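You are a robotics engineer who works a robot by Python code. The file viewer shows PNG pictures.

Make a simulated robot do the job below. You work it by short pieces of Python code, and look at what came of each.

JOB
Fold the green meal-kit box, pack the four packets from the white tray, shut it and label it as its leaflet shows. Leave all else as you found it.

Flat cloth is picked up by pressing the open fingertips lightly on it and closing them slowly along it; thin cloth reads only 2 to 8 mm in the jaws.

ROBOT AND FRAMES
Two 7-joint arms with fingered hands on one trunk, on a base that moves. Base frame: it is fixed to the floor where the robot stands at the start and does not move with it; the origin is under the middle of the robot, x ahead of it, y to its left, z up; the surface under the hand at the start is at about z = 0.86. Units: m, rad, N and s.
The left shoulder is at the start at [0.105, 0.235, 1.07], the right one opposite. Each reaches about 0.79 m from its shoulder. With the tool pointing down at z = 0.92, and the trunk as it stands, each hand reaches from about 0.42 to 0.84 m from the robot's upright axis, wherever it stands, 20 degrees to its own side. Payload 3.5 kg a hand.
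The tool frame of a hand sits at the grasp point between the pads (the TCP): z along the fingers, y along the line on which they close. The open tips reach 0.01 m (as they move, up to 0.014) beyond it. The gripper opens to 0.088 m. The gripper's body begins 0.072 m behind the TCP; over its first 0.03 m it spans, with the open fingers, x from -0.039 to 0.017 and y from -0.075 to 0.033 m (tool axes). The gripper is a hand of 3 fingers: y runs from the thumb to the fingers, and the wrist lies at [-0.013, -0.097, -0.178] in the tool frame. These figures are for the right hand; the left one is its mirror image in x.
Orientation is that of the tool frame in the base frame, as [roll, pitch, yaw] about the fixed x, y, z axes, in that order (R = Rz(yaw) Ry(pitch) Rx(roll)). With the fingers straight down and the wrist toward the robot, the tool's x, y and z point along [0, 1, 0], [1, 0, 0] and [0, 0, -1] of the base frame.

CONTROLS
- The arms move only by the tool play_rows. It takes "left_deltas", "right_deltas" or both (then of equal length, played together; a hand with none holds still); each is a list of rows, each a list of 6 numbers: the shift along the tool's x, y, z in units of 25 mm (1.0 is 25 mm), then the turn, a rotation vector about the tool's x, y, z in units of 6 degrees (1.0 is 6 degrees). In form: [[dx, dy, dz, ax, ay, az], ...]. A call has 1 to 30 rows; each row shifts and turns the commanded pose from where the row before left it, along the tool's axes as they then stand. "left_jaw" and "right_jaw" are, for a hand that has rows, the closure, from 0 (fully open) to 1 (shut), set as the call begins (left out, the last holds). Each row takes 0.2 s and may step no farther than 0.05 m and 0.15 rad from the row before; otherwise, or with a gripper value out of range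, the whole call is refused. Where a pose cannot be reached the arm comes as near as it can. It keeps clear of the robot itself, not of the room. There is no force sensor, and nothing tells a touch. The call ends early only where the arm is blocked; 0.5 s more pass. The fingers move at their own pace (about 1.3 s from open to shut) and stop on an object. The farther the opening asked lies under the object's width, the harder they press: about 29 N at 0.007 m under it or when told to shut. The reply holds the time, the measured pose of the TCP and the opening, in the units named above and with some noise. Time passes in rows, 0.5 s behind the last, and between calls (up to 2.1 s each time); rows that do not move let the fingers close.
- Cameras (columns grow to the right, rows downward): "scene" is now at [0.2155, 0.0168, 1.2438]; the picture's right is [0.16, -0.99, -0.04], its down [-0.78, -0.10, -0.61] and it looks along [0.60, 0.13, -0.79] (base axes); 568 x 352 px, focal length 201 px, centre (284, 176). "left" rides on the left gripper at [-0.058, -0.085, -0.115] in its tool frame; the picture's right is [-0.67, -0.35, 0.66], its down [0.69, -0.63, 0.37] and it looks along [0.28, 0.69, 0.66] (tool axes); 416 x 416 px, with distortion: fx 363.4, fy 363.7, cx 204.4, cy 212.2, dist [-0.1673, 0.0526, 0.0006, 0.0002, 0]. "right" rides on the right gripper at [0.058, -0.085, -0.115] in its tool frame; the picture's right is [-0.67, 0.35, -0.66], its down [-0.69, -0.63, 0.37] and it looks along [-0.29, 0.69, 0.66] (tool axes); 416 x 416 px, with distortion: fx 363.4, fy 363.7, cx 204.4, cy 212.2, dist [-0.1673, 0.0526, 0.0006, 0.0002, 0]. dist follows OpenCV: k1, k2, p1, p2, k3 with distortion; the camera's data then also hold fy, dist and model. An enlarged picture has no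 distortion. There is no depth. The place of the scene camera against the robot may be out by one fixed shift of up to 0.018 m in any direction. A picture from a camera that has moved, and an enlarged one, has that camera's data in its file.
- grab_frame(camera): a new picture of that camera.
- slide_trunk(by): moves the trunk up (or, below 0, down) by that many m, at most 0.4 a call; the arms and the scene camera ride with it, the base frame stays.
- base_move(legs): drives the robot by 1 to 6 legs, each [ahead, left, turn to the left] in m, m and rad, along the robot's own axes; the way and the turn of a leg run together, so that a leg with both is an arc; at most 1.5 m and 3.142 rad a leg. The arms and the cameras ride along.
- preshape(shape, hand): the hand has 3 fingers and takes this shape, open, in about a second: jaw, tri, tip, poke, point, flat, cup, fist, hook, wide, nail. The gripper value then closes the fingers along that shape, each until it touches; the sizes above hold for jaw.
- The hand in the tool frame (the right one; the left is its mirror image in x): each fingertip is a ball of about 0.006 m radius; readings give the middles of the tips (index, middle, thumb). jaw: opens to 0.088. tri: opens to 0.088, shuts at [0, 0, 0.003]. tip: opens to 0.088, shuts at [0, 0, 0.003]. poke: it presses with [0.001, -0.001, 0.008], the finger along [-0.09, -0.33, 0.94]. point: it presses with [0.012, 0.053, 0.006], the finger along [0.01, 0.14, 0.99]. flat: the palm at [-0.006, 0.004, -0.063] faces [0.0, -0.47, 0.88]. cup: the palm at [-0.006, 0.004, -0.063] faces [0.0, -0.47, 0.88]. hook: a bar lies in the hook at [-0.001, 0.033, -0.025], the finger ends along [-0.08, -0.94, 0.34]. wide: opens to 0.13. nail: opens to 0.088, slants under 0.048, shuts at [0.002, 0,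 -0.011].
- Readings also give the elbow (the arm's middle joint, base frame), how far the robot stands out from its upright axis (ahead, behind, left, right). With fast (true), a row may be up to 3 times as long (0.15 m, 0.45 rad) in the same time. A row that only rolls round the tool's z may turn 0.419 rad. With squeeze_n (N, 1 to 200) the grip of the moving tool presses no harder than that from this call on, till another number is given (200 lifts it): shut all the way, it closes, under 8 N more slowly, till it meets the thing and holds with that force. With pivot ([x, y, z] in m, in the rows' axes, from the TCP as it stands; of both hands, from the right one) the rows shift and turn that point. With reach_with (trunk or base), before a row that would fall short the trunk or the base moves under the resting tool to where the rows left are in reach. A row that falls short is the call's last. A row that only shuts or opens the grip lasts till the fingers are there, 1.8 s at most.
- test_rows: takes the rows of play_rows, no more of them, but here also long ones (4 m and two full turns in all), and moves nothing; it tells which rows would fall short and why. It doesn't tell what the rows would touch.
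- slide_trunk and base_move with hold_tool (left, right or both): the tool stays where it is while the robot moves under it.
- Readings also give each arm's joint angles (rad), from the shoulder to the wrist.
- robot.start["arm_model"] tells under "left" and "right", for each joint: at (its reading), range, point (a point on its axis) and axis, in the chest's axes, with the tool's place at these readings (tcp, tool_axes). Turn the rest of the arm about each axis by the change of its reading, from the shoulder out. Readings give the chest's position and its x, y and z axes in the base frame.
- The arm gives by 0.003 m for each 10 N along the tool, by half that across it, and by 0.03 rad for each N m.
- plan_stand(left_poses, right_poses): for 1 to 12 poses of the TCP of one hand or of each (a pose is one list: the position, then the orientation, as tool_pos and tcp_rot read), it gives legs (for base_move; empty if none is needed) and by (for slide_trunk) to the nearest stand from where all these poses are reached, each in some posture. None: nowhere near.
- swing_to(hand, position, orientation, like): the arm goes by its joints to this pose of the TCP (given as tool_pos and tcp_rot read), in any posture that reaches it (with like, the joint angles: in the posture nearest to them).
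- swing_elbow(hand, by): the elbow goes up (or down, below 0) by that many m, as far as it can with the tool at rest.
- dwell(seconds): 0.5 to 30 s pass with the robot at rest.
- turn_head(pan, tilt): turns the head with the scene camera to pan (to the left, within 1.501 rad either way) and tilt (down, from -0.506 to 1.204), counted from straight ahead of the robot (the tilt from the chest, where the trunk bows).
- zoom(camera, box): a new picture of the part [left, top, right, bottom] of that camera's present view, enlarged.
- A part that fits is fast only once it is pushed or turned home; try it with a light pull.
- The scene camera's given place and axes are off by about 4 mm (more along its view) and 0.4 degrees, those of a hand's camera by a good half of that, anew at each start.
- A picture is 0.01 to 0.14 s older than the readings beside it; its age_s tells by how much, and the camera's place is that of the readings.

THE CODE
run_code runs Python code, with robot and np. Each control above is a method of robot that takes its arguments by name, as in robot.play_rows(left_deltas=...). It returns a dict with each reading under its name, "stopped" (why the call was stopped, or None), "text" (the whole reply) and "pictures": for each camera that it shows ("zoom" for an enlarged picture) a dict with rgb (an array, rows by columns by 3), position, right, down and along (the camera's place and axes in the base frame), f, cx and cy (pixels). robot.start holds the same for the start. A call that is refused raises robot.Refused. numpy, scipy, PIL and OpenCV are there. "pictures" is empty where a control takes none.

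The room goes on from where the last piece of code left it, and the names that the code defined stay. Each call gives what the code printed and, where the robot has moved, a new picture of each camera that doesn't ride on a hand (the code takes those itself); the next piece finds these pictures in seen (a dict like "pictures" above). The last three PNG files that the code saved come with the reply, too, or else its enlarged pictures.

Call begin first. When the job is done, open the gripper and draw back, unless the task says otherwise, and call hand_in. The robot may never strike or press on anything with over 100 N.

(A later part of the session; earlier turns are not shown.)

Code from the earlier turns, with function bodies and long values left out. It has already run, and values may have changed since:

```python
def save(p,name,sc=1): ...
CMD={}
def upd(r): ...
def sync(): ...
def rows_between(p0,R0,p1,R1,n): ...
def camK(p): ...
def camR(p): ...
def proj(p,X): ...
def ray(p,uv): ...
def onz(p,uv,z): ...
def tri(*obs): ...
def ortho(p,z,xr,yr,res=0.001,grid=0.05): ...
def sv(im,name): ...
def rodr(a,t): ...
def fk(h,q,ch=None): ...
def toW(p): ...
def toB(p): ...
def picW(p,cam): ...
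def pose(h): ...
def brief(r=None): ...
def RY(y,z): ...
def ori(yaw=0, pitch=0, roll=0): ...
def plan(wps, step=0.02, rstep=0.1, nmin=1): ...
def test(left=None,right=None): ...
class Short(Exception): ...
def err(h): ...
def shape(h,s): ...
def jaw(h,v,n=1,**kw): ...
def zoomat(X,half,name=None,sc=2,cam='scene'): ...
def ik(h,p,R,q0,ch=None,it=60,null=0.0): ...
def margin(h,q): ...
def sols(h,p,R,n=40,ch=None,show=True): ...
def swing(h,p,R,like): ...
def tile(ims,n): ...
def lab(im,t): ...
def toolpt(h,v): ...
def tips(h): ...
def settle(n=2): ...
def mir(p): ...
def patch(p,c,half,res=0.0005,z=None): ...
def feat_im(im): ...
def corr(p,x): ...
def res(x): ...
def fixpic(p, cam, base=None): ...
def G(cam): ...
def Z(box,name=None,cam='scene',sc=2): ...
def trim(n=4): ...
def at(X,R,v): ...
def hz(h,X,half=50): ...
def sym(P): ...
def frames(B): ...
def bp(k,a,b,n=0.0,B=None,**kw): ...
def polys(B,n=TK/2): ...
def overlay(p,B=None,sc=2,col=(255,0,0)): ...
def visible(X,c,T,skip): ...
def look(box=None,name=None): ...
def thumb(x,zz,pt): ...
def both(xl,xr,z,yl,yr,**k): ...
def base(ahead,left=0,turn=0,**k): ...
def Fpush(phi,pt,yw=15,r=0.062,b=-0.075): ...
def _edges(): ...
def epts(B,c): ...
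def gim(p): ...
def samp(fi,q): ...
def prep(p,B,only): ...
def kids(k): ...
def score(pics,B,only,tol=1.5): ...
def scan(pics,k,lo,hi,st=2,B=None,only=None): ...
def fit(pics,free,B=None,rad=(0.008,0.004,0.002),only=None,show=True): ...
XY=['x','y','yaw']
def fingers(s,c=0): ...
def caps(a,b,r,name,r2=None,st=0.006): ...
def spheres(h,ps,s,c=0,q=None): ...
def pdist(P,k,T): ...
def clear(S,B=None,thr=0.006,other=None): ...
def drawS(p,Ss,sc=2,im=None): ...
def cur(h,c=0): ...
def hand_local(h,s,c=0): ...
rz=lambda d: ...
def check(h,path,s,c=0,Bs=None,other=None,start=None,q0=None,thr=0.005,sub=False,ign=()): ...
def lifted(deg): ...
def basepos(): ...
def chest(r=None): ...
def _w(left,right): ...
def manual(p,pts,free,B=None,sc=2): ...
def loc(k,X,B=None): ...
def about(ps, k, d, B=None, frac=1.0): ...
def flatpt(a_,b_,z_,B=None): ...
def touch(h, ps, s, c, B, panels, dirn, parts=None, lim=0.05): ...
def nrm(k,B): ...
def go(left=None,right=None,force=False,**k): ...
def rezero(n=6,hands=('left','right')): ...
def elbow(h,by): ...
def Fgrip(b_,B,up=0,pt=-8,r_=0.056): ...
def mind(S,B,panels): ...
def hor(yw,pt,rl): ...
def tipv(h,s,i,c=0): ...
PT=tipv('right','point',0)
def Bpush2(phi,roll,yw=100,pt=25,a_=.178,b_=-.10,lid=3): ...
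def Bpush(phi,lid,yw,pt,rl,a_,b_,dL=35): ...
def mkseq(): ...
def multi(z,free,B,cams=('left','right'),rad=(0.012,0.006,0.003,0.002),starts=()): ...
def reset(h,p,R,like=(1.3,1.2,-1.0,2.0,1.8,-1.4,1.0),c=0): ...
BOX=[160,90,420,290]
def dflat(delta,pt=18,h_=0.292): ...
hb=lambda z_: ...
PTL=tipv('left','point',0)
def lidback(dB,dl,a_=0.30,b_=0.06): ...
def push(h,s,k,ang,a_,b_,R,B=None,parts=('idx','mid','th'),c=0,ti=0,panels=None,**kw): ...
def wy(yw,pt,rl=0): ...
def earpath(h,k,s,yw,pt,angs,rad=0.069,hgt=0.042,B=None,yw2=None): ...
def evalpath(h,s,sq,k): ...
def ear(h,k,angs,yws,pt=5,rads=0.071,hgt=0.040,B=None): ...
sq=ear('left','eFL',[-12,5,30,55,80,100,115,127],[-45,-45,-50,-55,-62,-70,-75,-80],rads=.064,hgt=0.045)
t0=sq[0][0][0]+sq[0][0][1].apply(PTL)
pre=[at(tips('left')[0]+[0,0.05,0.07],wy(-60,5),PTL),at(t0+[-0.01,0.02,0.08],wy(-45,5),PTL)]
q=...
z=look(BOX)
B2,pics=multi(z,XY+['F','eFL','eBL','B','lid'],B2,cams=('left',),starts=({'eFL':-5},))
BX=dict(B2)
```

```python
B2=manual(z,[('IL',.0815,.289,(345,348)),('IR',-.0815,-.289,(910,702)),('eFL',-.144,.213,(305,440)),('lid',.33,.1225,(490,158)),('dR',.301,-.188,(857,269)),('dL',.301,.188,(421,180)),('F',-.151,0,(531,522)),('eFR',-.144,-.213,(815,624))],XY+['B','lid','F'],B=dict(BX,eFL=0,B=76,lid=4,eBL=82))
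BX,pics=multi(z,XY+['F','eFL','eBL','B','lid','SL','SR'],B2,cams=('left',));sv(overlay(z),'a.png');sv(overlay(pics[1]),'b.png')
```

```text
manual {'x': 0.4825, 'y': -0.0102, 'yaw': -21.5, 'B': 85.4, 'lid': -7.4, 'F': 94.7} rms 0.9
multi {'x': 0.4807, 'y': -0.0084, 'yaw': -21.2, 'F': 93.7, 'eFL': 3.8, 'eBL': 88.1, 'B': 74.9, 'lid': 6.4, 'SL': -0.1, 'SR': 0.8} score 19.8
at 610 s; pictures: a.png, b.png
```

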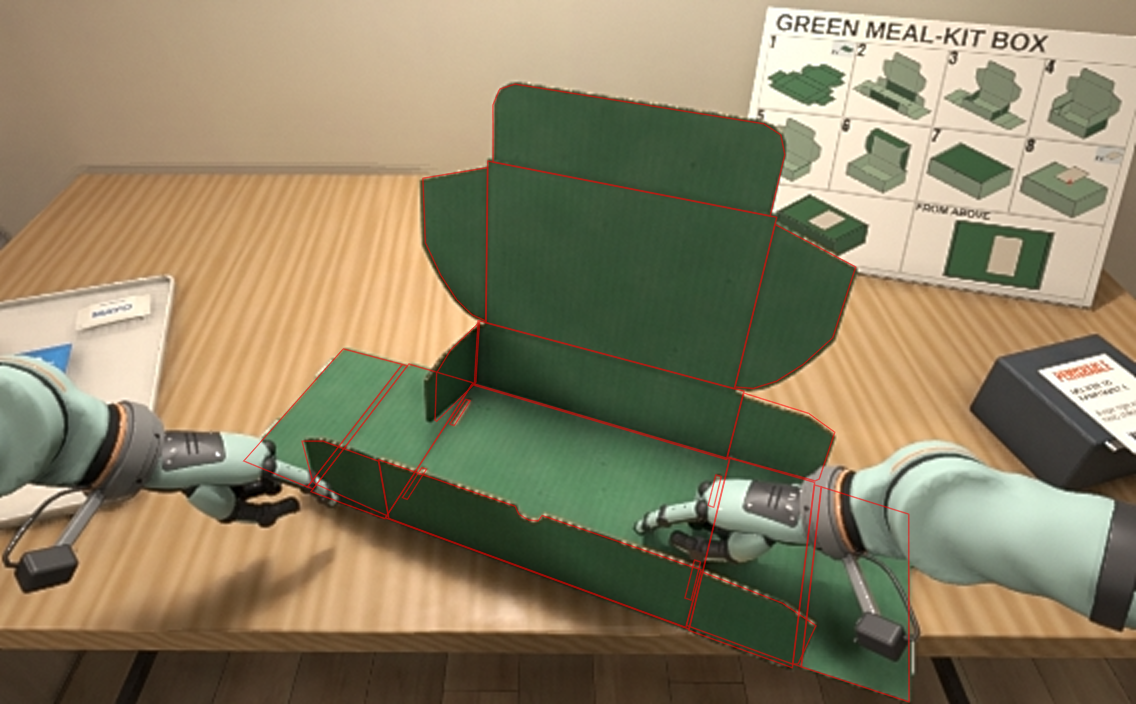

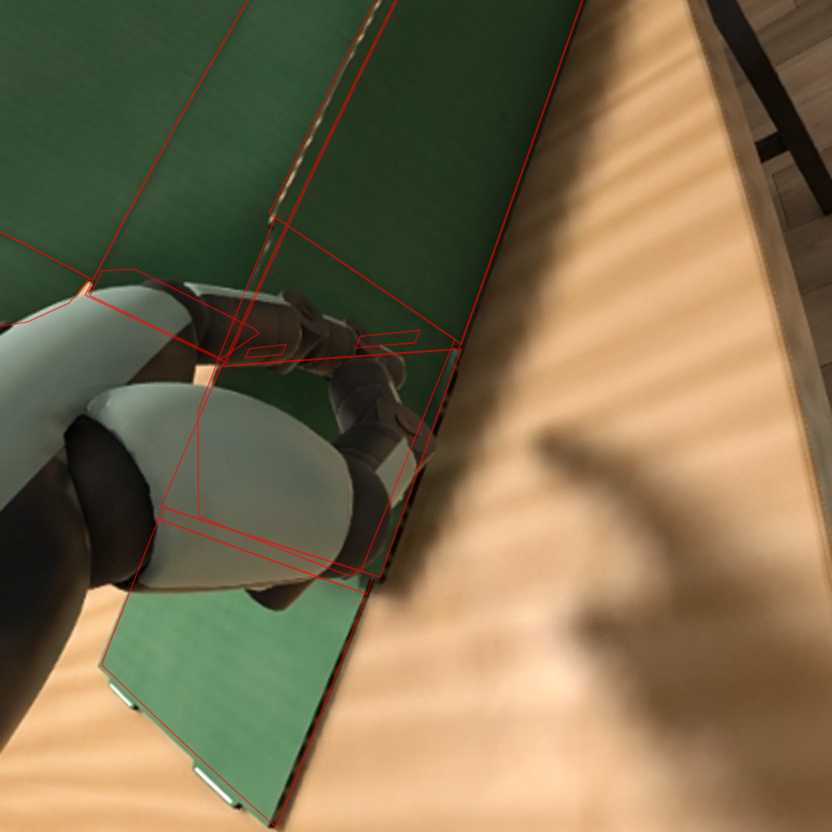

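```python
def pushin(h,s,k,ang,a_,b_,R,B=None,parts=('idx','mid','th'),c=0,ti=0,**kw):
    B=dict(B or BX,**kw);B[k]=ang
    return touch(h,at(bp(k,a_,b_,0.008,B=B),R,tipv(h,s,ti,c)),s,c,B,[k],-nrm(k,B),parts,0.02),B
sq=[pushin('left','point','F',f,-.150,.05,wy(-65,0)) for f in(104,94,84,73)]
t0=sq[0][0][0]+sq[0][0][1].apply(PTL)
pre=[at(tips('left')[0]+[-0.01,0,0.09],wy(-45,3),PTL),at(t0+[0,0,0.05],wy(-65,0),PTL)]
q=check('left',pre+[s[0] for s in sq],'point',0,[BX]*3+[s[1] for s in sq[1:]],thr=0.006,other=cur('right'),sub=True);print(test(left=pre+[s[0] for s in sq]))
```

```text
l 0 ok m 0.63 q4 1.89 {}
l 1 ok m 0.72 q4 1.52 {}
l 2 ok m 0.80 q4 1.47 {}
l 3 ok m 0.81 q4 1.60 {'idx2:F': 0, 'idx3:F': 0, 'th3:F': 5}
l 4 ok m 0.83 q4 1.66 {'idx2:F': 2, 'idx3:F': 0, 'th3:F': 6}
l 5 ok m 0.80 q4 1.71 {'idx2:F': 4, 'idx3:F': 0}
every row is in reach
left fingertips at the last pose, as now bent (base frame): [[0.543, 0.143, 0.923], [0.576, 0.195, 0.972], [0.546, 0.17, 0.946]]
at 610 s; pictures: scene
```

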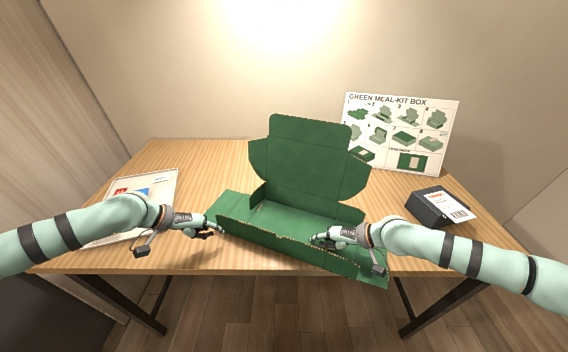

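```python
go(right=(CMD['right'][0]+[0,0,-0.002],None))
go(left=pre);go(left=[s[0] for s in sq],step=0.007);go(left=[sq[1][0],sq[0][0],pre[1]],step=0.012)
z=look(BOX);B2=scan([z,G('left')],'F',70,96);BX,pics=multi(z,XY+['F','eFL','eBL','B','lid'],B2,cams=('left',));sv(overlay(z),'a.png')
sq=ear('left','eFL',[-12,5,30,55,80,100,115,128],[-35,-35,-40,-45,-52,-60,-65,-70],rads=.066,hgt=0.028,pt=12)
t0=sq[0][0][0]+sq[0][0][1].apply(PTL)
pre=[at(t0+[-0.01,0.02,0.10],wy(-35,12),PTL)]
q=check('left',pre+[s[0] for s in sq],'point',0,[BX]*2+[s[1] for s in sq[1:]],thr=0.006,other=cur('right'),ign=('idx2:eFL','idx3:eFL'));print(q);print(test(left=pre+[s[0] for s in sq]))
```

```text
right [ 0.4211 -0.1244  0.8507] err mm [-0.4  1.7  6.6] deg [ 1.1 -0.4 -0.1] w 0.0806 q [ 0.78  1.03 -1.1   1.79  1.59 -0.46 -0.31]
left [0.4602 0.1109 0.9656] err mm [-1.2  0.2 -1.7] deg [ 0.3  0.1 -0.2] w 0.0806 q [ 1.16  0.87 -1.    1.55  2.13 -1.31 -0.38]
left [0.4168 0.127  0.9247] err mm [ 0.5 -1.2  0.8] deg [ 0.2 -0.   0. ] w 0.0806 q [ 1.03  0.96 -1.02  1.74  2.01 -1.18 -0.38]
left [0.4593 0.1111 0.966 ] err mm [-2.1  0.4 -1.3] deg [ 0.2  0.  -0.2] w 0.0806 q [ 1.17  0.87 -1.    1.56  2.12 -1.3  -0.37]
scan F 84.0 score 7.07 med 2.48
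multi {'x': 0.4816, 'y': -0.0092, 'yaw': -21.6, 'F': 82.7, 'eFL': 0.3, 'eBL': 89.8, 'B': 80.5, 'lid': -0.3} score 26.1
l 0 ok m 0.65 q4 1.87 {}
l 1 ok m 0.80 q4 1.71 {}
l 2 ok m 0.86 q4 1.64 {'idx1:eFL': 6}
l 3 ok m 0.76 q4 1.48 {}
l 4 ok m 0.70 q4 1.35 {}
l 5 ok m 0.63 q4 1.24 {}
l 6 ok m 0.56 q4 1.13 {}
l 7 ok m 0.53 q4 1.09 {}
l 8 ok m 0.49 q4 1.05 {}
[ 1.0058  0.6937 -0.8626  1.0539  2.3677 -1.4053 -0.9712]
every row is in reach
left fingertips at the last pose, as now bent (base frame): [[0.624, 0.137, 0.895], [0.664, 0.195, 0.931], [0.631, 0.168, 0.912]]
at 619 s; pictures: scene, a.png
```

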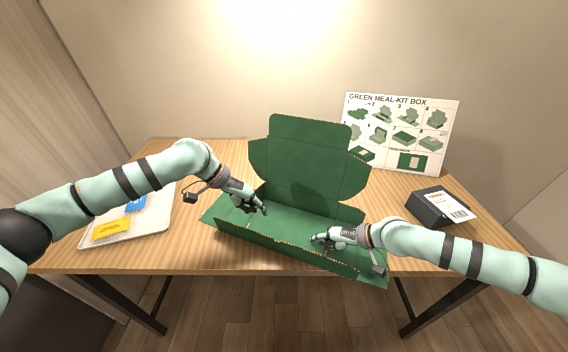

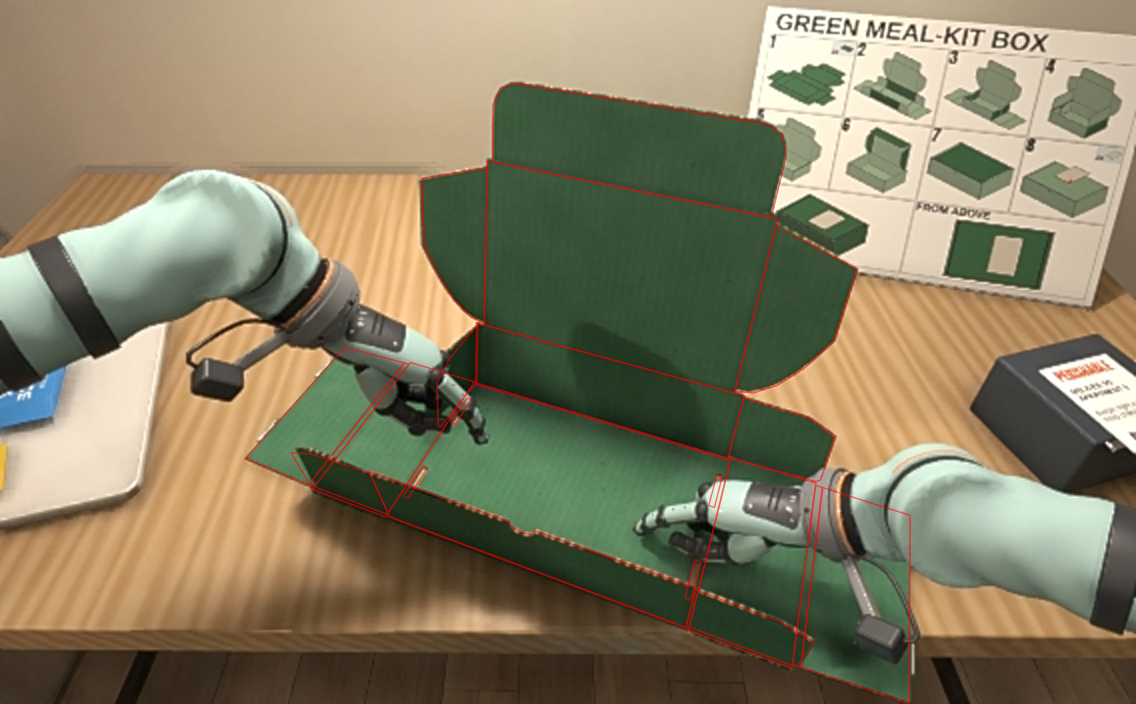

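```python
go(left=pre);go(left=sq[0][0],step=0.012)
go(left=[s[0] for s in sq[1:3]],step=0.006)
z=look(BOX);B2,pics=multi(z,XY+['F','eFL'],sq[2][1],cams=('left',),starts=({'eFL':-15},{'eFL':-25,'yaw':-4}));sv(overlay(z,B2),'a.png')
```

```text
left [0.4193 0.2806 0.9731] err mm [-1.1 -1.9 -1.2] deg [ 0.3 -0.1 -0.4] w 0.0806 q [ 0.66  1.44 -0.72  1.89  2.15 -0.78 -0.48]
left [0.4299 0.2637 0.8735] err mm [-0.5  1.1 -0.8] deg [ 0.4 -0.  -0.5] w 0.0806 q [ 0.59  1.22 -0.8   1.73  1.98 -0.7  -0.6 ]
left [0.4774 0.2452 0.8807] err mm [-1.5  0.7  0.3] deg [ 0.2  0.1 -0. ] w 0.0001 q [ 0.73  1.06 -0.8   1.51  2.09 -0.88 -0.67]
multi {'x': 0.4806, 'y': -0.0108, 'yaw': -21.4, 'F': 87.4, 'eFL': 0.0} score 21.4
at 626 s; pictures: scene, a.png
```

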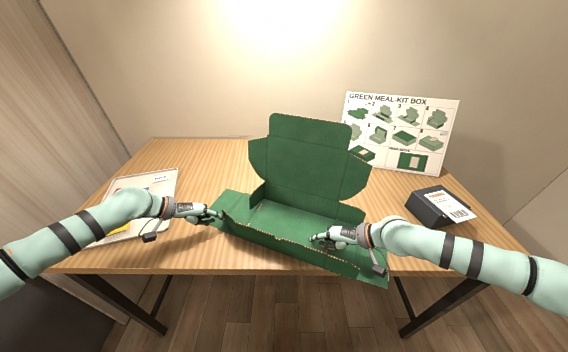

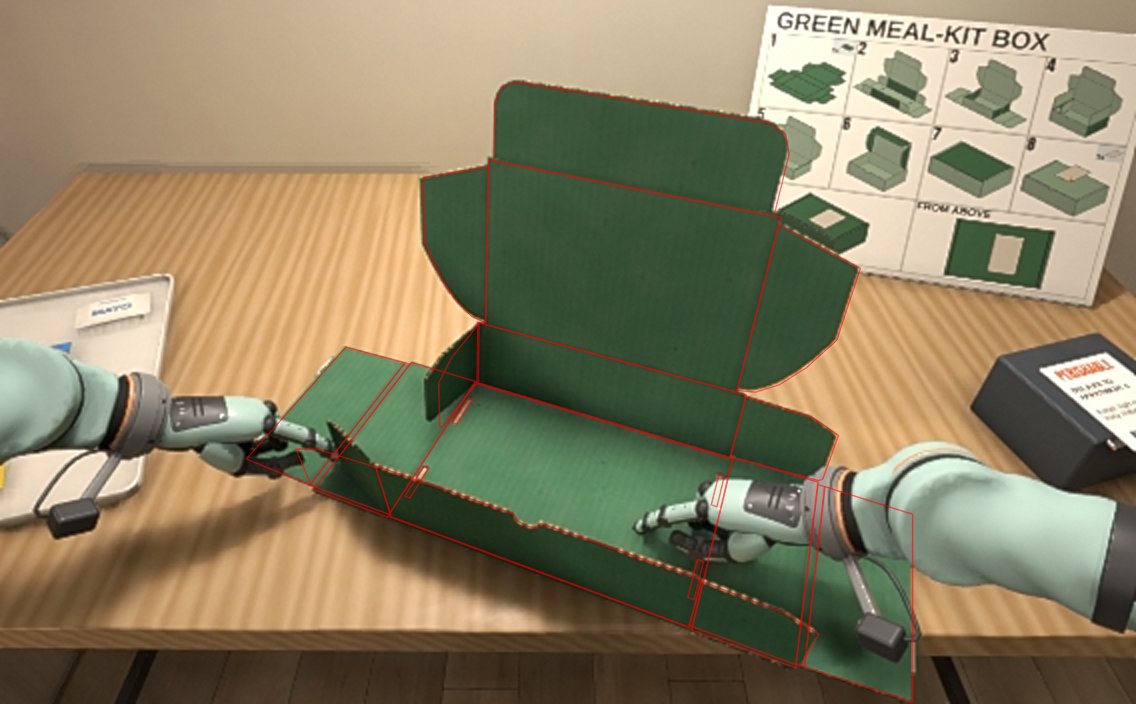

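```python
BX.update(F=87,eBL=82)
sq=ear('left','eFL',[30,50,75,100,115,130],[-40,-45,-52,-60,-65,-70],rads=.066,hgt=0.026,pt=12)
for s in sq[1:]:
    go(left=s[0],step=0.007,quiet=True)
    z=look(BOX);B2=fit(z,XY+['F'],B=s[1],rad=(0.01,0.005,0.002))
    if abs(B2['yaw']-BX['yaw'])>2: print('turning');break
sv(overlay(z,B2),'a.png')
if abs(B2['yaw']-BX['yaw'])<=2:
    go(left=[s[0] for s in sq[-2:0:-1]],step=0.012)
    z=look(BOX);B2=scan([z,G('left')],'eFL',66,110,B=B2);sv(overlay(z,B2),'c.png')
```

```text
fit {'x': 0.4811, 'y': -0.0096, 'yaw': -21.5, 'F': 90.1} n 350 med 0.59
fit {'x': 0.4811, 'y': -0.0096, 'yaw': -21.5, 'F': 89.8} n 347 med 0.57
fit {'x': 0.4811, 'y': -0.0098, 'yaw': -21.5, 'F': 89.0} n 345 med 0.56
fit {'x': 0.4812, 'y': -0.0097, 'yaw': -21.5, 'F': 88.2} n 355 med 0.59
fit {'x': 0.4814, 'y': -0.0096, 'yaw': -21.5, 'F': 87.9} n 355 med 0.61
left [0.4983 0.2252 0.8762] err mm [-0.8 -0.1 -1.5] deg [ 0.2 -0.3 -0.4] w 0.0 q [ 0.8   0.96 -0.81  1.36  2.15 -1.   -0.76]
scan eFL 84.0 score 0.54 med 0.30
at 635 s; pictures: scene, a.png, c.png
```

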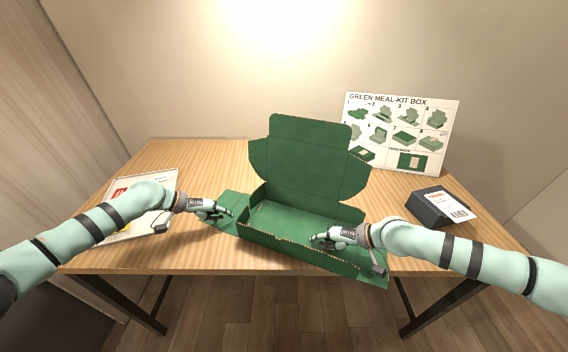

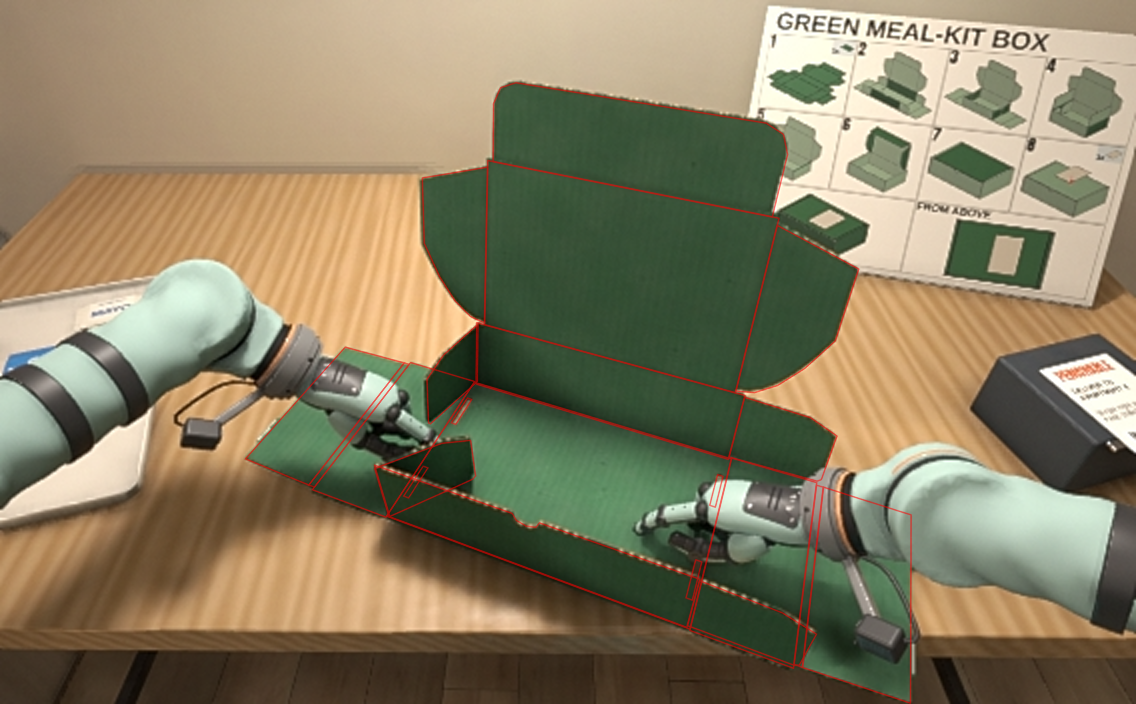

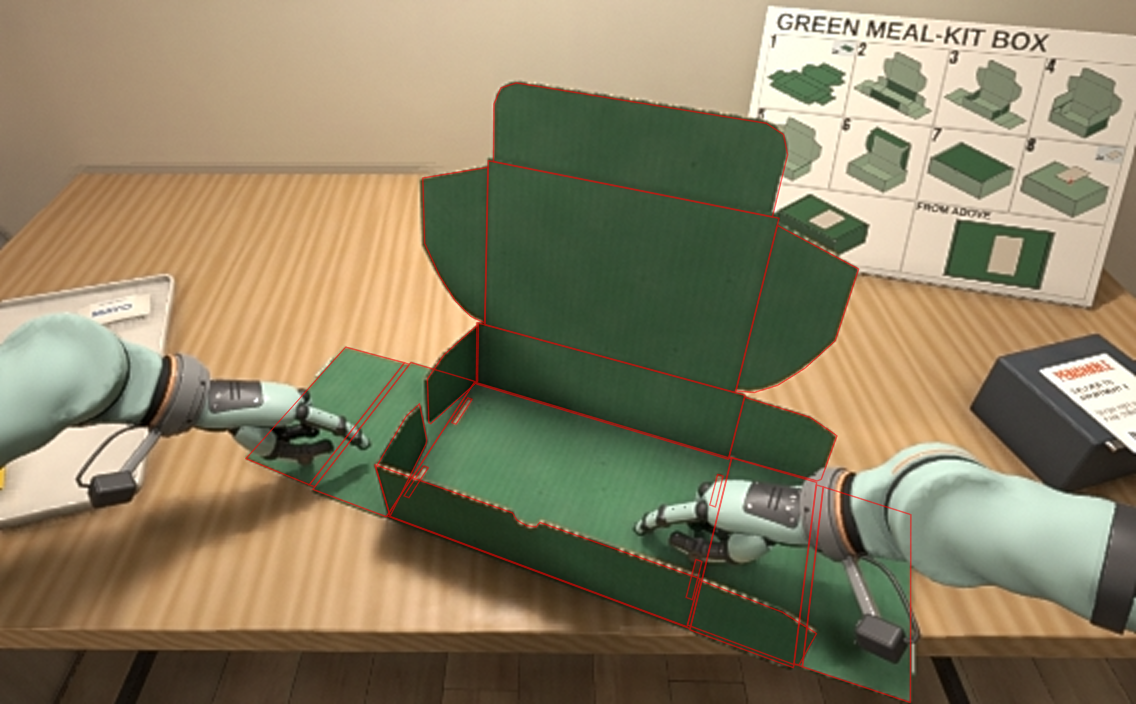

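```python
BX=dict(B2)
sq=[pushin('left','point','F',f,-.150,.04,wy(-60,0)) for f in(100,88,80,72)]
t0=sq[0][0][0]+sq[0][0][1].apply(PTL)
pre=[at(tips('left')[0]+[-0.0,0.01,0.10],wy(-45,3),PTL),at(t0+[0,0,0.055],wy(-60,0),PTL)]
q=check('left',pre+[s[0] for s in sq],'point',0,[BX]*3+[s[1] for s in sq[1:]],thr=0.006,other=cur('right'),sub=True)
go(left=pre);go(left=[s[0] for s in sq],step=0.007);go(left=[sq[1][0],sq[0][0],pre[1]],step=0.012)
p0=CMD['right'][0]
go(right=[(p0+[0,0,0.05],CMD['right'][1]),(p0+[0,-0.04,0.13],ori(55,10)),(np.array([0.40,-0.27,1.0]),ori(40,5))],left=(np.array([0.45,0.12,1.02]),ori(-70)))
shape('left','jaw')
z=look(BOX);B2=scan([z,G('left')],'F',70,96);BX,pics=multi(z,XY+['F','eBR','B','lid','dR'],B2,cams=('right',));sv(overlay(z),'a.png')
hold=(bp('base',0.005,0.0)+[0,0,0.009],wy(-60,0))
check('left',[(hold[0]+[0,0,0.11],hold[1]),hold],'jaw',0,BX,thr=0.015,sub=True,ign=(':base','table'));H=spheres('left',hold,'jaw')
PTR=PT
sq=ear('right','eBR',[-12,10,30,50,70,90,110,130],[-62,-62,-62,-62,-62,-62,-58,-54],rads=[.073,.072,.069,.066,.064,.064,.064,.064])
t0=sq[0][0][0]+sq[0][0][1].apply(PTR);ea=rz(BX['yaw'])[:,0];eb=rz(BX['yaw'])[:,1]
pre=[at(t0-0.02*ea-0.05*eb+[0,0,0.07],wy(58,5),PTR),at(t0+0.003*ea-0.03*eb+[0,0,0.005],wy(60,5),PTR)]
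q=check('right',pre+[s[0] for s in sq],'point',0,[BX]*3+[s[1] for s in sq[1:]],thr=0.006,other=H,ign=('idx2:eBR','idx3:eBR'));print(test(right=pre+[s[0] for s in sq]))
```

```text
l 0 ok m 0.68 q4 1.48 {}
l 1 ok m 0.81 q4 1.69 {}
l 2 ok m 0.88 q4 1.63 {'th3:F': 3}
l 3 ok m 0.81 q4 1.71 {'idx2:F': 1, 'idx3:F': 0}
l 4 ok m 0.76 q4 1.75 {'idx2:F': 2, 'idx3:F': -1}
l 5 ok m 0.73 q4 1.78 {'idx2:F': 4, 'idx3:F': 0}
left [0.4404 0.1064 0.9728] err mm [ 1.5 -0.4 -4.1] deg [ 0.1  0.  -0.1] w 0.0 q [ 1.16  0.93 -1.02  1.7   2.03 -1.22 -0.22]
left [0.4088 0.1196 0.9208] err mm [ 0.7  0.6 -2.9] deg [ 0.2 -0.1 -0. ] w 0.0 q [ 1.03  0.98 -1.05  1.81  1.9  -1.1  -0.24]
left [0.4405 0.1063 0.9766] err mm [ 1.5 -0.5 -0.3] deg [ 0.2 -0.1 -0.1] w 0.0805 q [ 1.18  0.94 -1.03  1.7   2.04 -1.21 -0.22]
left [0.448  0.1167 1.0208] err mm [-2.  -3.3  0.8] deg [ 0.4  0.1 -0.1] w 0.0805 q [ 1.25  1.03 -1.03  1.78  1.99 -1.19  0.04]
right [ 0.3986 -0.2691  1.0007] err mm [-1.4  0.9  0.7] deg [-0.1 -0.2  0. ] w 0.0807 q [ 0.92  1.64 -0.99  2.15  1.67 -0.69  0.29]
left jaw [[-0.0052, 0.0489, 0.0022], [0.0097, 0.0465, 0.0038], [-0.0021, -0.0466, 0.0024]] 0.0801
scan F 82.0 score 5.90 med 1.96
multi {'x': 0.479, 'y': -0.0129, 'yaw': -21.4, 'F': 82.9, 'eBR': 0.8, 'B': 80.4, 'lid': -0.4, 'dR': 2.1} score 22.8
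l 0 ok m 0.89 q4 1.32 {}
l 1 ok m 0.84 q4 1.16 {}
r 0 ok m 0.67 q4 1.85 {}
r 1 ok m 0.88 q4 1.64 {}
r 2 ok m 0.90 q4 1.62 {}
r 3 ok m 0.75 q4 1.76 {}
r 4 ok m 0.64 q4 1.88 {}
r 5 ok m 0.56 q4 1.95 {}
r 6 ok m 0.52 q4 2.00 {}
r 7 ok m 0.51 q4 2.01 {}
r 8 ok m 0.50 q4 2.01 {}
r 9 ok m 0.53 q4 1.98 {}
every row is in reach
right fingertips at the last pose, as now bent (base frame): [[0.555, -0.061, 0.909], [0.5, -0.097, 0.951], [0.527, -0.066, 0.928]]
at 650 s; pictures: scene, a.png
```

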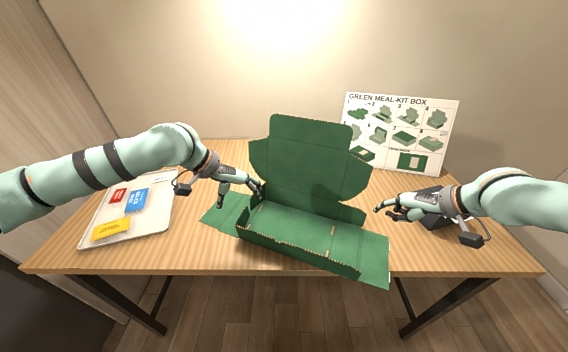

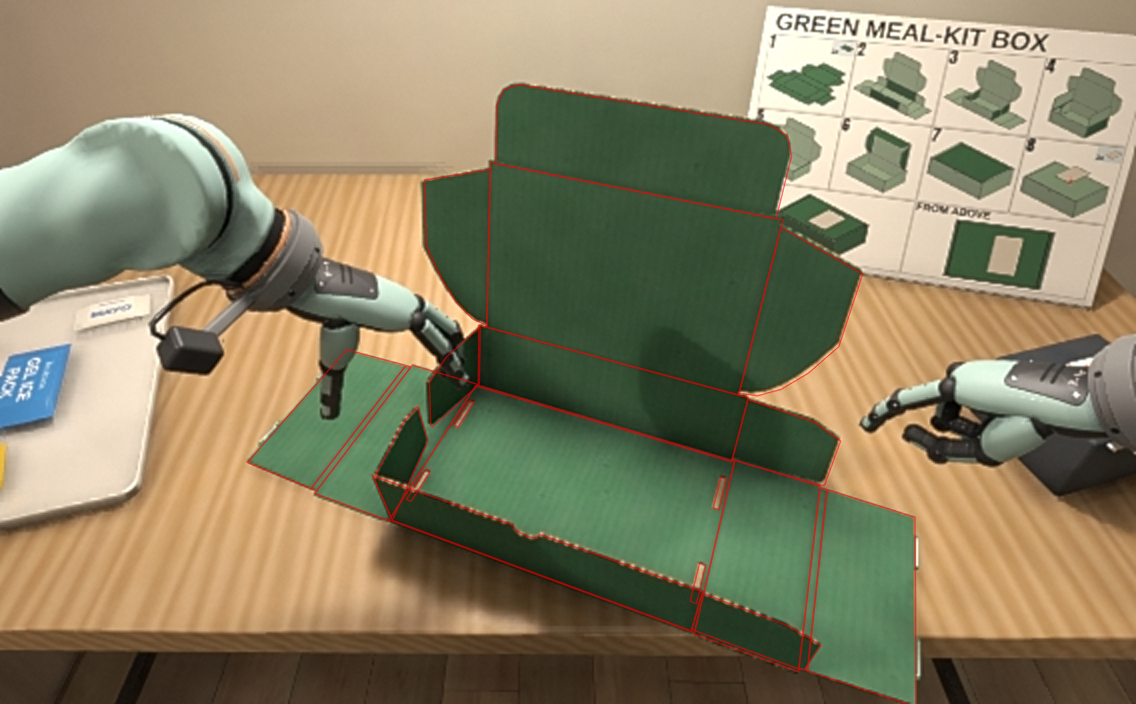

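```python
print(BX)
print('hold',hold)
print('pre',pre)
print(len(sq), [np.round(s[0][0],3) for s in sq])
print(pose('left'),pose('right'))
z=look(BOX)
```

```text
{'F': 82.92191751328586, 'B': 80.40586571527449, 'lid': -0.42658336166730537, 'tuck': 2, 'eFL': 84.0, 'eBL': 82, 'SL': -0.0697081333069005, 'TL': 0.0, 'IL': 0.0, 'dL': -0.8152227371644875, 'eFR': 0.0, 'eBR': 0.8205463012328292, 'SR': 0.7919401431713256, 'TR': 0.0, 'IR': 0.0, 'dR': 2.1489631752241944, 'x': 0.47898491403645177, 'y': -0.012871527261047035, 'yaw': -21.35436248541562, 'z': 0, 'pitch': 0, 'roll': 0}
hold (array([ 0.4836, -0.0147,  0.8705]), Rotation.from_matrix(array([[ 0.9886,  0.1503,  0.    ],
                            [ 0.1503, -0.9886,  0.    ],
                            [ 0.    ,  0.    , -1.    ]])))
pre [(array([ 0.4464, -0.3237,  0.9604]), Rotation.from_matrix(array([[-0.5969,  0.7993,  0.0699],
                            [ 0.8023,  0.5946,  0.052 ],
                            [-0.    ,  0.0872, -0.9962]]))), (array([ 0.4766, -0.3147,  0.8954]), Rotation.from_matrix(array([[-0.6245,  0.7781,  0.0681],
                            [ 0.781 ,  0.6221,  0.0544],
                            [ 0.    ,  0.0872, -0.9962]])))]
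8 [array([ 0.486, -0.287,  0.89 ]), array([ 0.457, -0.28 ,  0.895]), array([ 0.437, -0.263,  0.9  ]), array([ 0.425, -0.242,  0.903]), array([ 0.421, -0.219,  0.905]), array([ 0.423, -0.197,  0.906]), array([ 0.43 , -0.174,  0.906]), array([ 0.442, -0.155,  0.904])]
(array([0.4482, 0.1168, 1.0207]), Rotation.from_matrix(array([[ 0.9401,  0.341 , -0.0013],
                            [ 0.341 , -0.94  ,  0.0065],
                            [ 0.001 , -0.0066, -1.    ]]))) (array([ 0.3987, -0.2691,  1.0006]), Rotation.from_matrix(array([[-0.6428,  0.7628,  0.0703],
                            [ 0.766 ,  0.6406,  0.0538],
                            [-0.004 ,  0.0885, -0.9961]])))
at 652 s; pictures: 837_zoom.png
```

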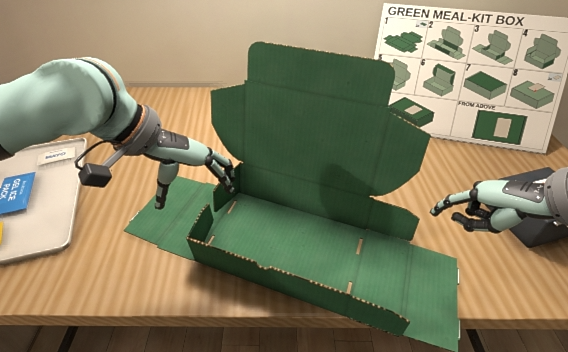

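```python
go(left=(hold[0]+[0,0,0.11],hold[1]))
go(left=(hold[0]+[0,0,0.01],hold[1]))
go(left=(hold[0]+[0,0,-0.009],hold[1]),step=0.006)
go(right=pre+[sq[0][0]],step=0.015)
z=look(BOX); sv(overlay(z),'a.png')
```

```text
left [ 0.4817 -0.015   0.9785] err mm [-2.  -0.3 -2. ] deg [ 0.2 -0.  -0.2] w 0.0806 q [ 1.34  0.56 -1.09  1.35  1.96 -1.22 -0.15]
left [ 0.4837 -0.0128  0.8793] err mm [ 0.1  1.9 -1.2] deg [ 0.3  0.2 -0.2] w 0.0806 q [ 1.2   0.47 -1.13  1.21  1.86 -1.09 -0.34]
left [ 0.4835 -0.0146  0.8698] err mm [-0.1  0.1  8.3] deg [-1.3 -0.6  0.1] w 0.0792 q [ 1.17  0.45 -1.11  1.18  1.84 -1.05 -0.39]
right [ 0.4837 -0.2876  0.8896] err mm [-2.5 -0.7 -0.8] deg [ 0.1 -0.1  0.2] w 0.0807 q [ 0.87  1.27 -1.07  1.63  1.77 -0.63 -0.13]
at 663 s; pictures: scene, a.png
```

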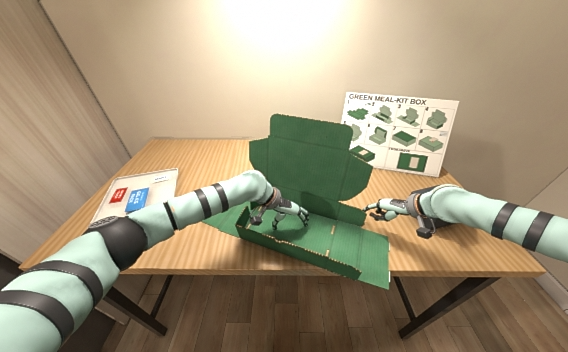

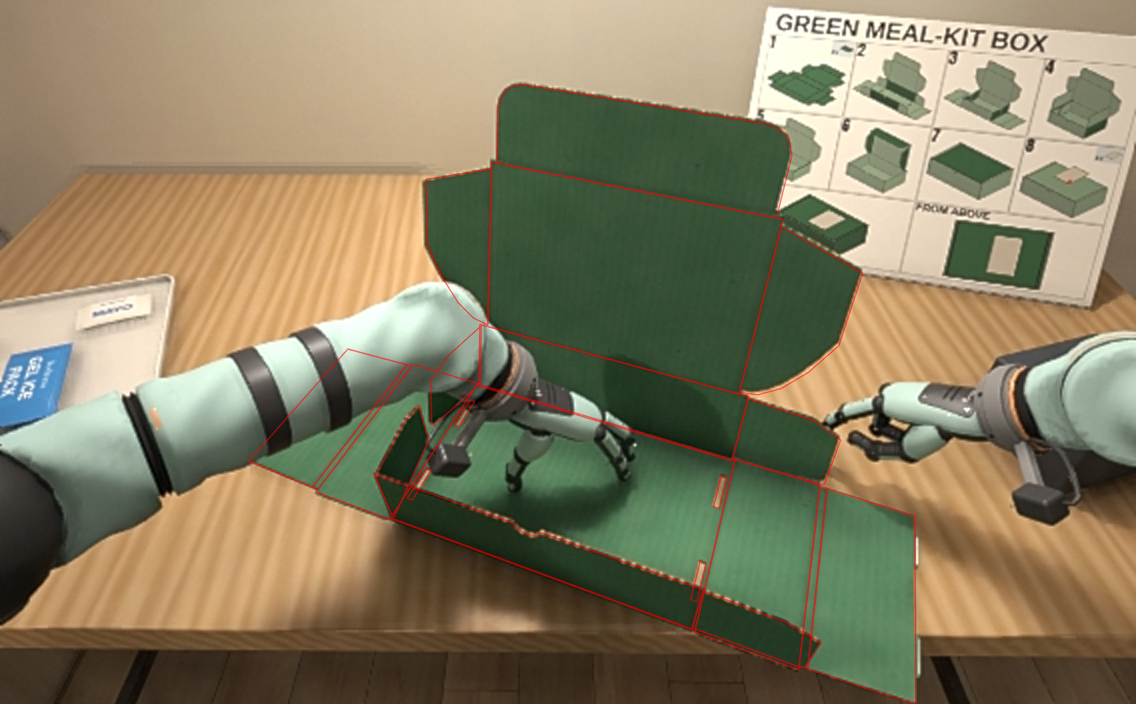

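```python
print([s[1]['eBR'] for s in sq])
go(right=[s[0] for s in sq[1:5]],step=0.008,rstep=0.05)
z=look(BOX); sv(overlay(z,sq[4][1]),'a.png')
```

```text
[-12, 10, 30, 50, 70, 90, 110, 130]
right [ 0.4192 -0.2179  0.9067] err mm [-2.   1.   1.9] deg [ 0.  -0.1  0. ] w 0.0 q [ 0.83  1.31 -1.06  2.01  1.26 -0.7   0.5 ]
at 669 s; pictures: scene, a.png
```

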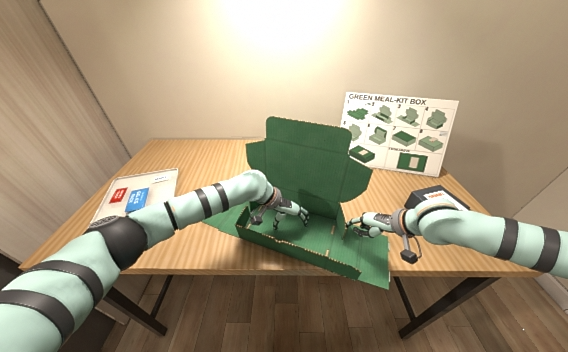

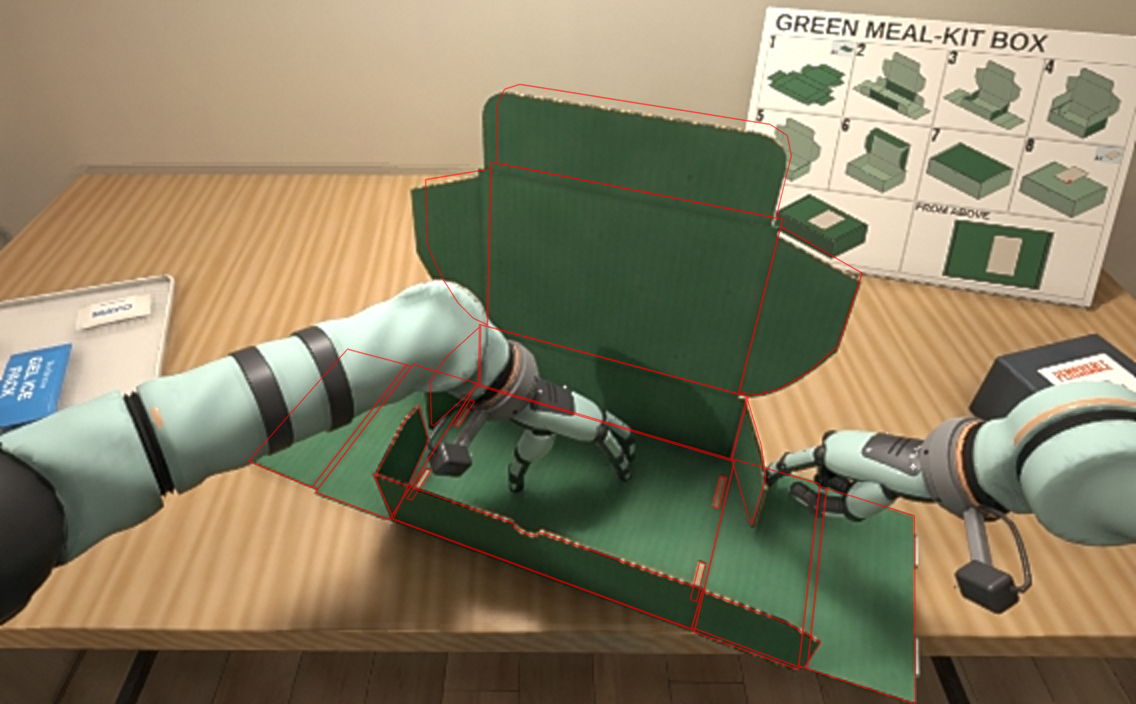

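```python
go(right=[s[0] for s in sq[5:]],step=0.008,rstep=0.05)
z=look(BOX); a1=overlay(z,sq[-1][1])
go(right=[s[0] for s in sq[3:7][::-1]],step=0.012,rstep=0.07)
z=look(BOX); Bn=scan(z,'eBR',60,120); Bn=fit(z,['x','y','yaw','B','lid','eBR'],Bn); sv(np.vstack([a1,overlay(z,Bn)]),'a.png')
```

```text
right [ 0.442  -0.1553  0.9045] err mm [-0.2  0.1  0.3] deg [ 0.1 -0.   0. ] w 0.0807 q [ 0.88  1.08 -1.02  1.99  1.05 -0.98  0.93]
right [ 0.4249 -0.2431  0.9017] err mm [-0.5 -1.  -1.1] deg [-0.   0.1 -0.2] w 0.0807 q [ 0.84  1.36 -1.09  1.96  1.35 -0.61  0.36]
scan eBR 88.0 score 1.17 med 0.32
fit {'x': 0.4797, 'y': -0.0116, 'yaw': -21.2, 'B': 78.2, 'lid': 4.9, 'eBR': 87.9} n 349 med 0.41
at 676 s; pictures: scene, a.png
```

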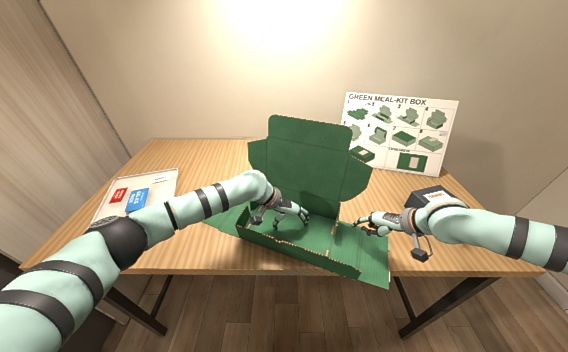

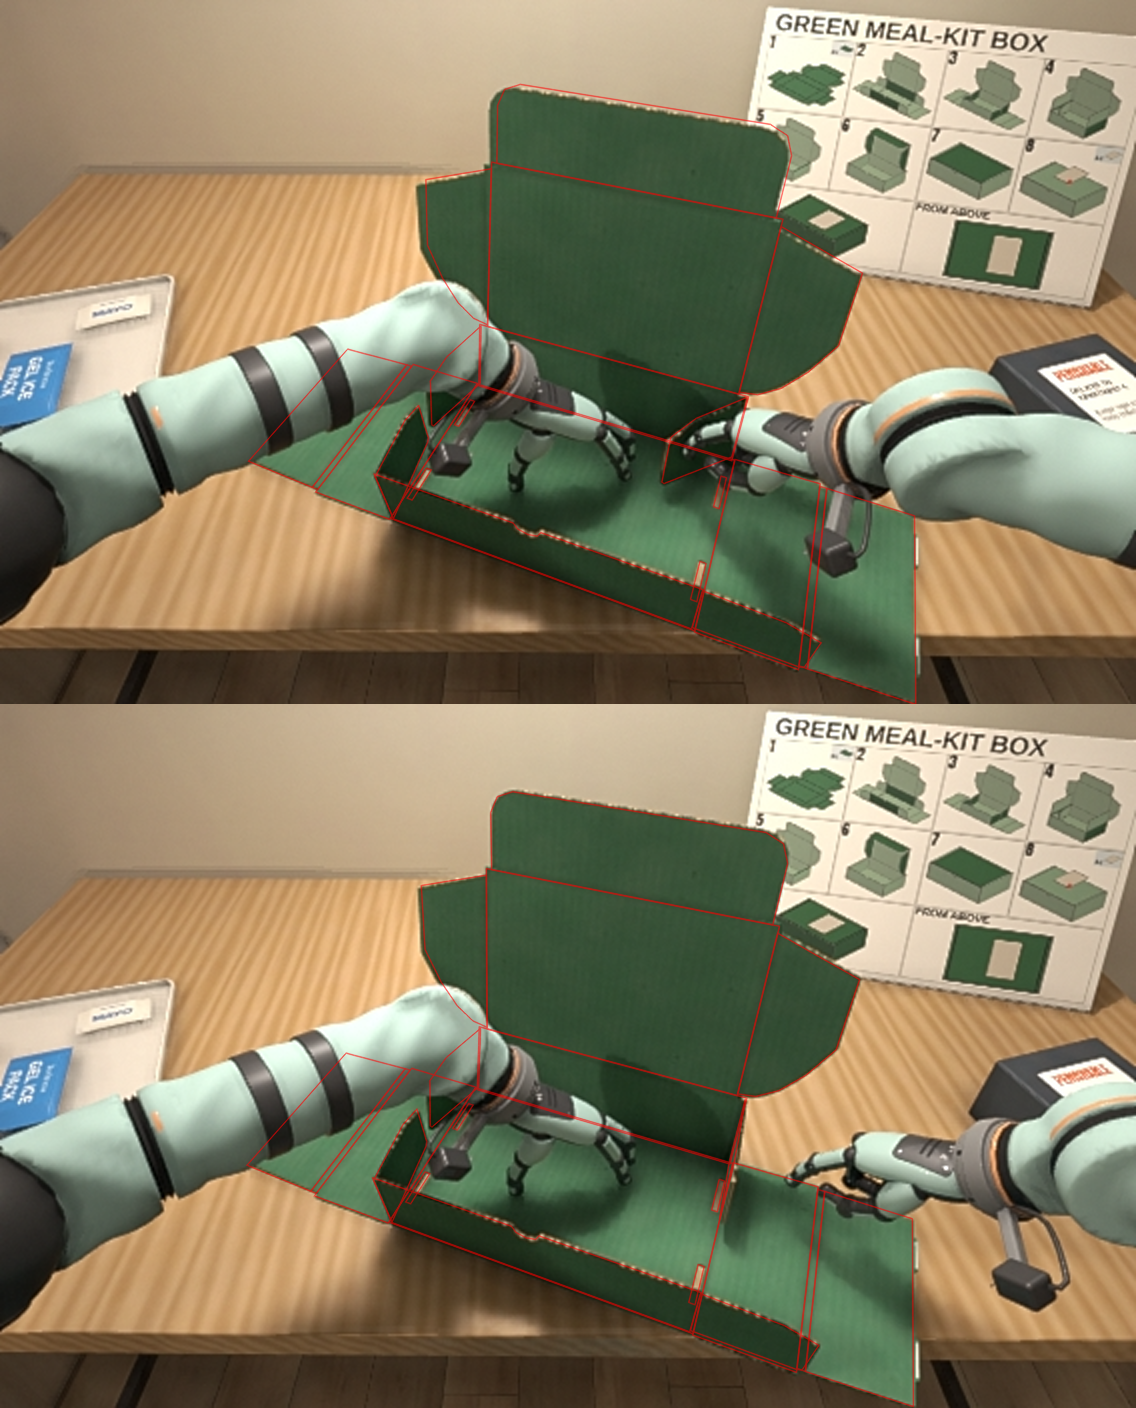

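```python
BX.update(Bn); BX['B']=79.5;BX['lid']=3
oth=cur('left')
angs=[-12,10,30,50,70,90,110,128]
for yws in ([-45,-50,-55,-60,-70,-80,-90,-100],[-70,-70,-72,-76,-82,-90,-100,-110],[-85,-85,-85,-88,-92,-98,-105,-112]):
    sq=ear('right','eFR',angs,yws,pt=12,rads=0.066,hgt=0.026)
    p0,R0=sq[0][0]
    pre=[(CMD['right'][0]+[0,-0.02,0.09],CMD['right'][1]),(p0+[-0.01,-0.02,0.10],R0),(p0+[-0.01,-0.01,0],R0)]
    print(yws,[np.round(s[0][0],3) for s in sq])
    check('right',pre+[s[0] for s in sq],'point',0,[BX]*3+[s[1] for s in sq],other=oth)
    print(test(right=pre+[s[0] for s in sq]))
```

```text
[-45, -50, -55, -60, -70, -80, -90, -100] [array([ 0.262, -0.184,  0.872]), array([ 0.288, -0.2  ,  0.875]), array([ 0.314, -0.207,  0.878]), array([ 0.34 , -0.205,  0.881]), array([ 0.368, -0.198,  0.882]), array([ 0.391, -0.183,  0.883]), array([ 0.407, -0.164,  0.883]), array([ 0.416, -0.143,  0.882])]
r 0 ok m 0.50 q4 2.01 {}
r 1 IKERR 0.162 m 0.00 q4 2.51 {}
r 2 IKERR 0.018 m 0.00 q4 2.51 {}
r 3 IKERR 0.008 m 0.00 q4 2.51 {'idx1:eFR': 2, 'idx2:eFR': 0, 'idx3:eFR': 0}
r 4 ok m 0.06 q4 2.45 {'idx1:eFR': 5, 'idx2:eFR': 0, 'idx3:eFR': 0}
r 5 ok m 0.16 q4 2.35 {'idx2:eFR': 0, 'idx3:eFR': 0}
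r 6 ok m 0.26 q4 2.26 {'idx2:eFR': 1, 'idx3:eFR': 0}
r 7 ok m 0.40 q4 2.11 {'idx2:eFR': 1, 'idx3:eFR': 0}
r 8 ok m 0.55 q4 1.97 {'idx2:eFR': 2, 'idx3:eFR': 0}
r 9 ok m 0.69 q4 1.82 {'idx2:eFR': 3, 'idx3:eFR': 0}
r 10 ok m 0.54 q4 1.69 {'idx2:eFR': 3, 'idx3:eFR': 0}
right hand would fall short: row 5, 6, 7, 8, 9 (row 5: joint 4 at its end (1 is at the shoulder); short by 0.034 m and 0.052 rad; another posture of the arm reaches the last pose; with reach_with the robot looks for a place from which the rows are in reach)
right fingertips at the last pose, as now bent (base frame): [[0.501, -0.017, 0.893], [0.485, -0.086, 0.927], [0.482, -0.042, 0.908]]
[-70, -70, -72, -76, -82, -90, -100, -110] [array([ 0.277, -0.197,  0.872]), array([ 0.301, -0.212,  0.875]), array([ 0.327, -0.216,  0.878]), array([ 0.353, -0.213,  0.881]), array([ 0.378, -0.202,  0.882]), array([ 0.4  , -0.185,  0.883]), array([ 0.416, -0.164,  0.883]), array([ 0.425, -0.142,  0.882])]
r 0 ok m 0.50 q4 2.01 {}
r 1 IKERR 0.028 m 0.00 q4 2.51 {}
r 2 ok m 0.13 q4 2.38 {}
r 3 ok m 0.15 q4 2.37 {'idx1:eFR': 0, 'idx2:eFR': 0, 'idx3:eFR': 2}
r 4 ok m 0.22 q4 2.29 {'idx1:eFR': 2, 'idx2:eFR': 0, 'idx3:eFR': 0}
r 5 ok m 0.31 q4 2.21 {'idx1:eFR': 5, 'idx2:eFR': 0, 'idx3:eFR': 0}
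r 6 ok m 0.41 q4 2.10 {'idx2:eFR': 0, 'idx3:eFR': 0}
r 7 ok m 0.28 q4 1.96 {'idx2:eFR': 1, 'idx3:eFR': 0}
r 8 ok m 0.10 q4 1.82 {'idx2:eFR': 1, 'idx3:eFR': -1}
r 9 ok m 0.02 q4 1.66 {'idx2:eFR': 3, 'idx3:eFR': 0}
r 10 ok m 0.00 q4 1.52 {'idx2:eFR': 3, 'idx3:eFR': 0, 'mid2:eBR': 1, 'mid3:eBR': 4}
right hand would fall short: row 5 (row 5: joint 4 at its end (1 is at the shoulder); short by 0.01 m and 0.017 rad; another posture of the arm reaches the last pose; with reach_with the robot looks for a place from which the rows are in reach)
right fingertips at the last pose, as now bent (base frame): [[0.501, -0.016, 0.892], [0.497, -0.086, 0.927], [0.487, -0.044, 0.908]]
[-85, -85, -85, -88, -92, -98, -105, -112] [array([ 0.286, -0.2  ,  0.871]), array([ 0.313, -0.216,  0.875]), array([ 0.338, -0.22 ,  0.878]), array([ 0.364, -0.216,  0.881]), array([ 0.387, -0.204,  0.882]), array([ 0.407, -0.186,  0.883]), array([ 0.421, -0.164,  0.883]), array([ 0.427, -0.142,  0.882])]
r 0 ok m 0.50 q4 2.01 {}
r 1 ok m 0.10 q4 2.41 {}
r 2 ok m 0.26 q4 2.25 {}
r 3 ok m 0.28 q4 2.23 {'idx1:eFR': 0, 'idx2:eFR': 1}
r 4 ok m 0.37 q4 2.14 {'idx1:eFR': 0, 'idx2:eFR': 0, 'idx3:eFR': 1}
r 5 ok m 0.45 q4 2.06 {'idx1:eFR': 3, 'idx2:eFR': 0, 'idx3:eFR': 0}
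r 6 ok m 0.57 q4 1.95 {'idx2:eFR': 0, 'idx3:eFR': 0}
r 7 ok m 0.67 q4 1.84 {'idx2:eFR': 1, 'idx3:eFR': 0}
r 8 ok m 0.60 q4 1.72 {'idx2:eFR': 1, 'idx3:eFR': -1}
r 9 ok m 0.52 q4 1.60 {'idx2:eFR': 3, 'idx3:eFR': 0, 'mid1:eBR': 5}
r 10 ok m 0.47 q4 1.50 {'idx2:eFR': 3, 'idx3:eFR': 0, 'mid2:eBR': -1, 'mid3:eBR': 2}
every row is in reach
right fingertips at the last pose, as now bent (base frame): [[0.501, -0.017, 0.893], [0.5, -0.087, 0.927], [0.488, -0.045, 0.909]]
at 679 s; pictures: scene
```

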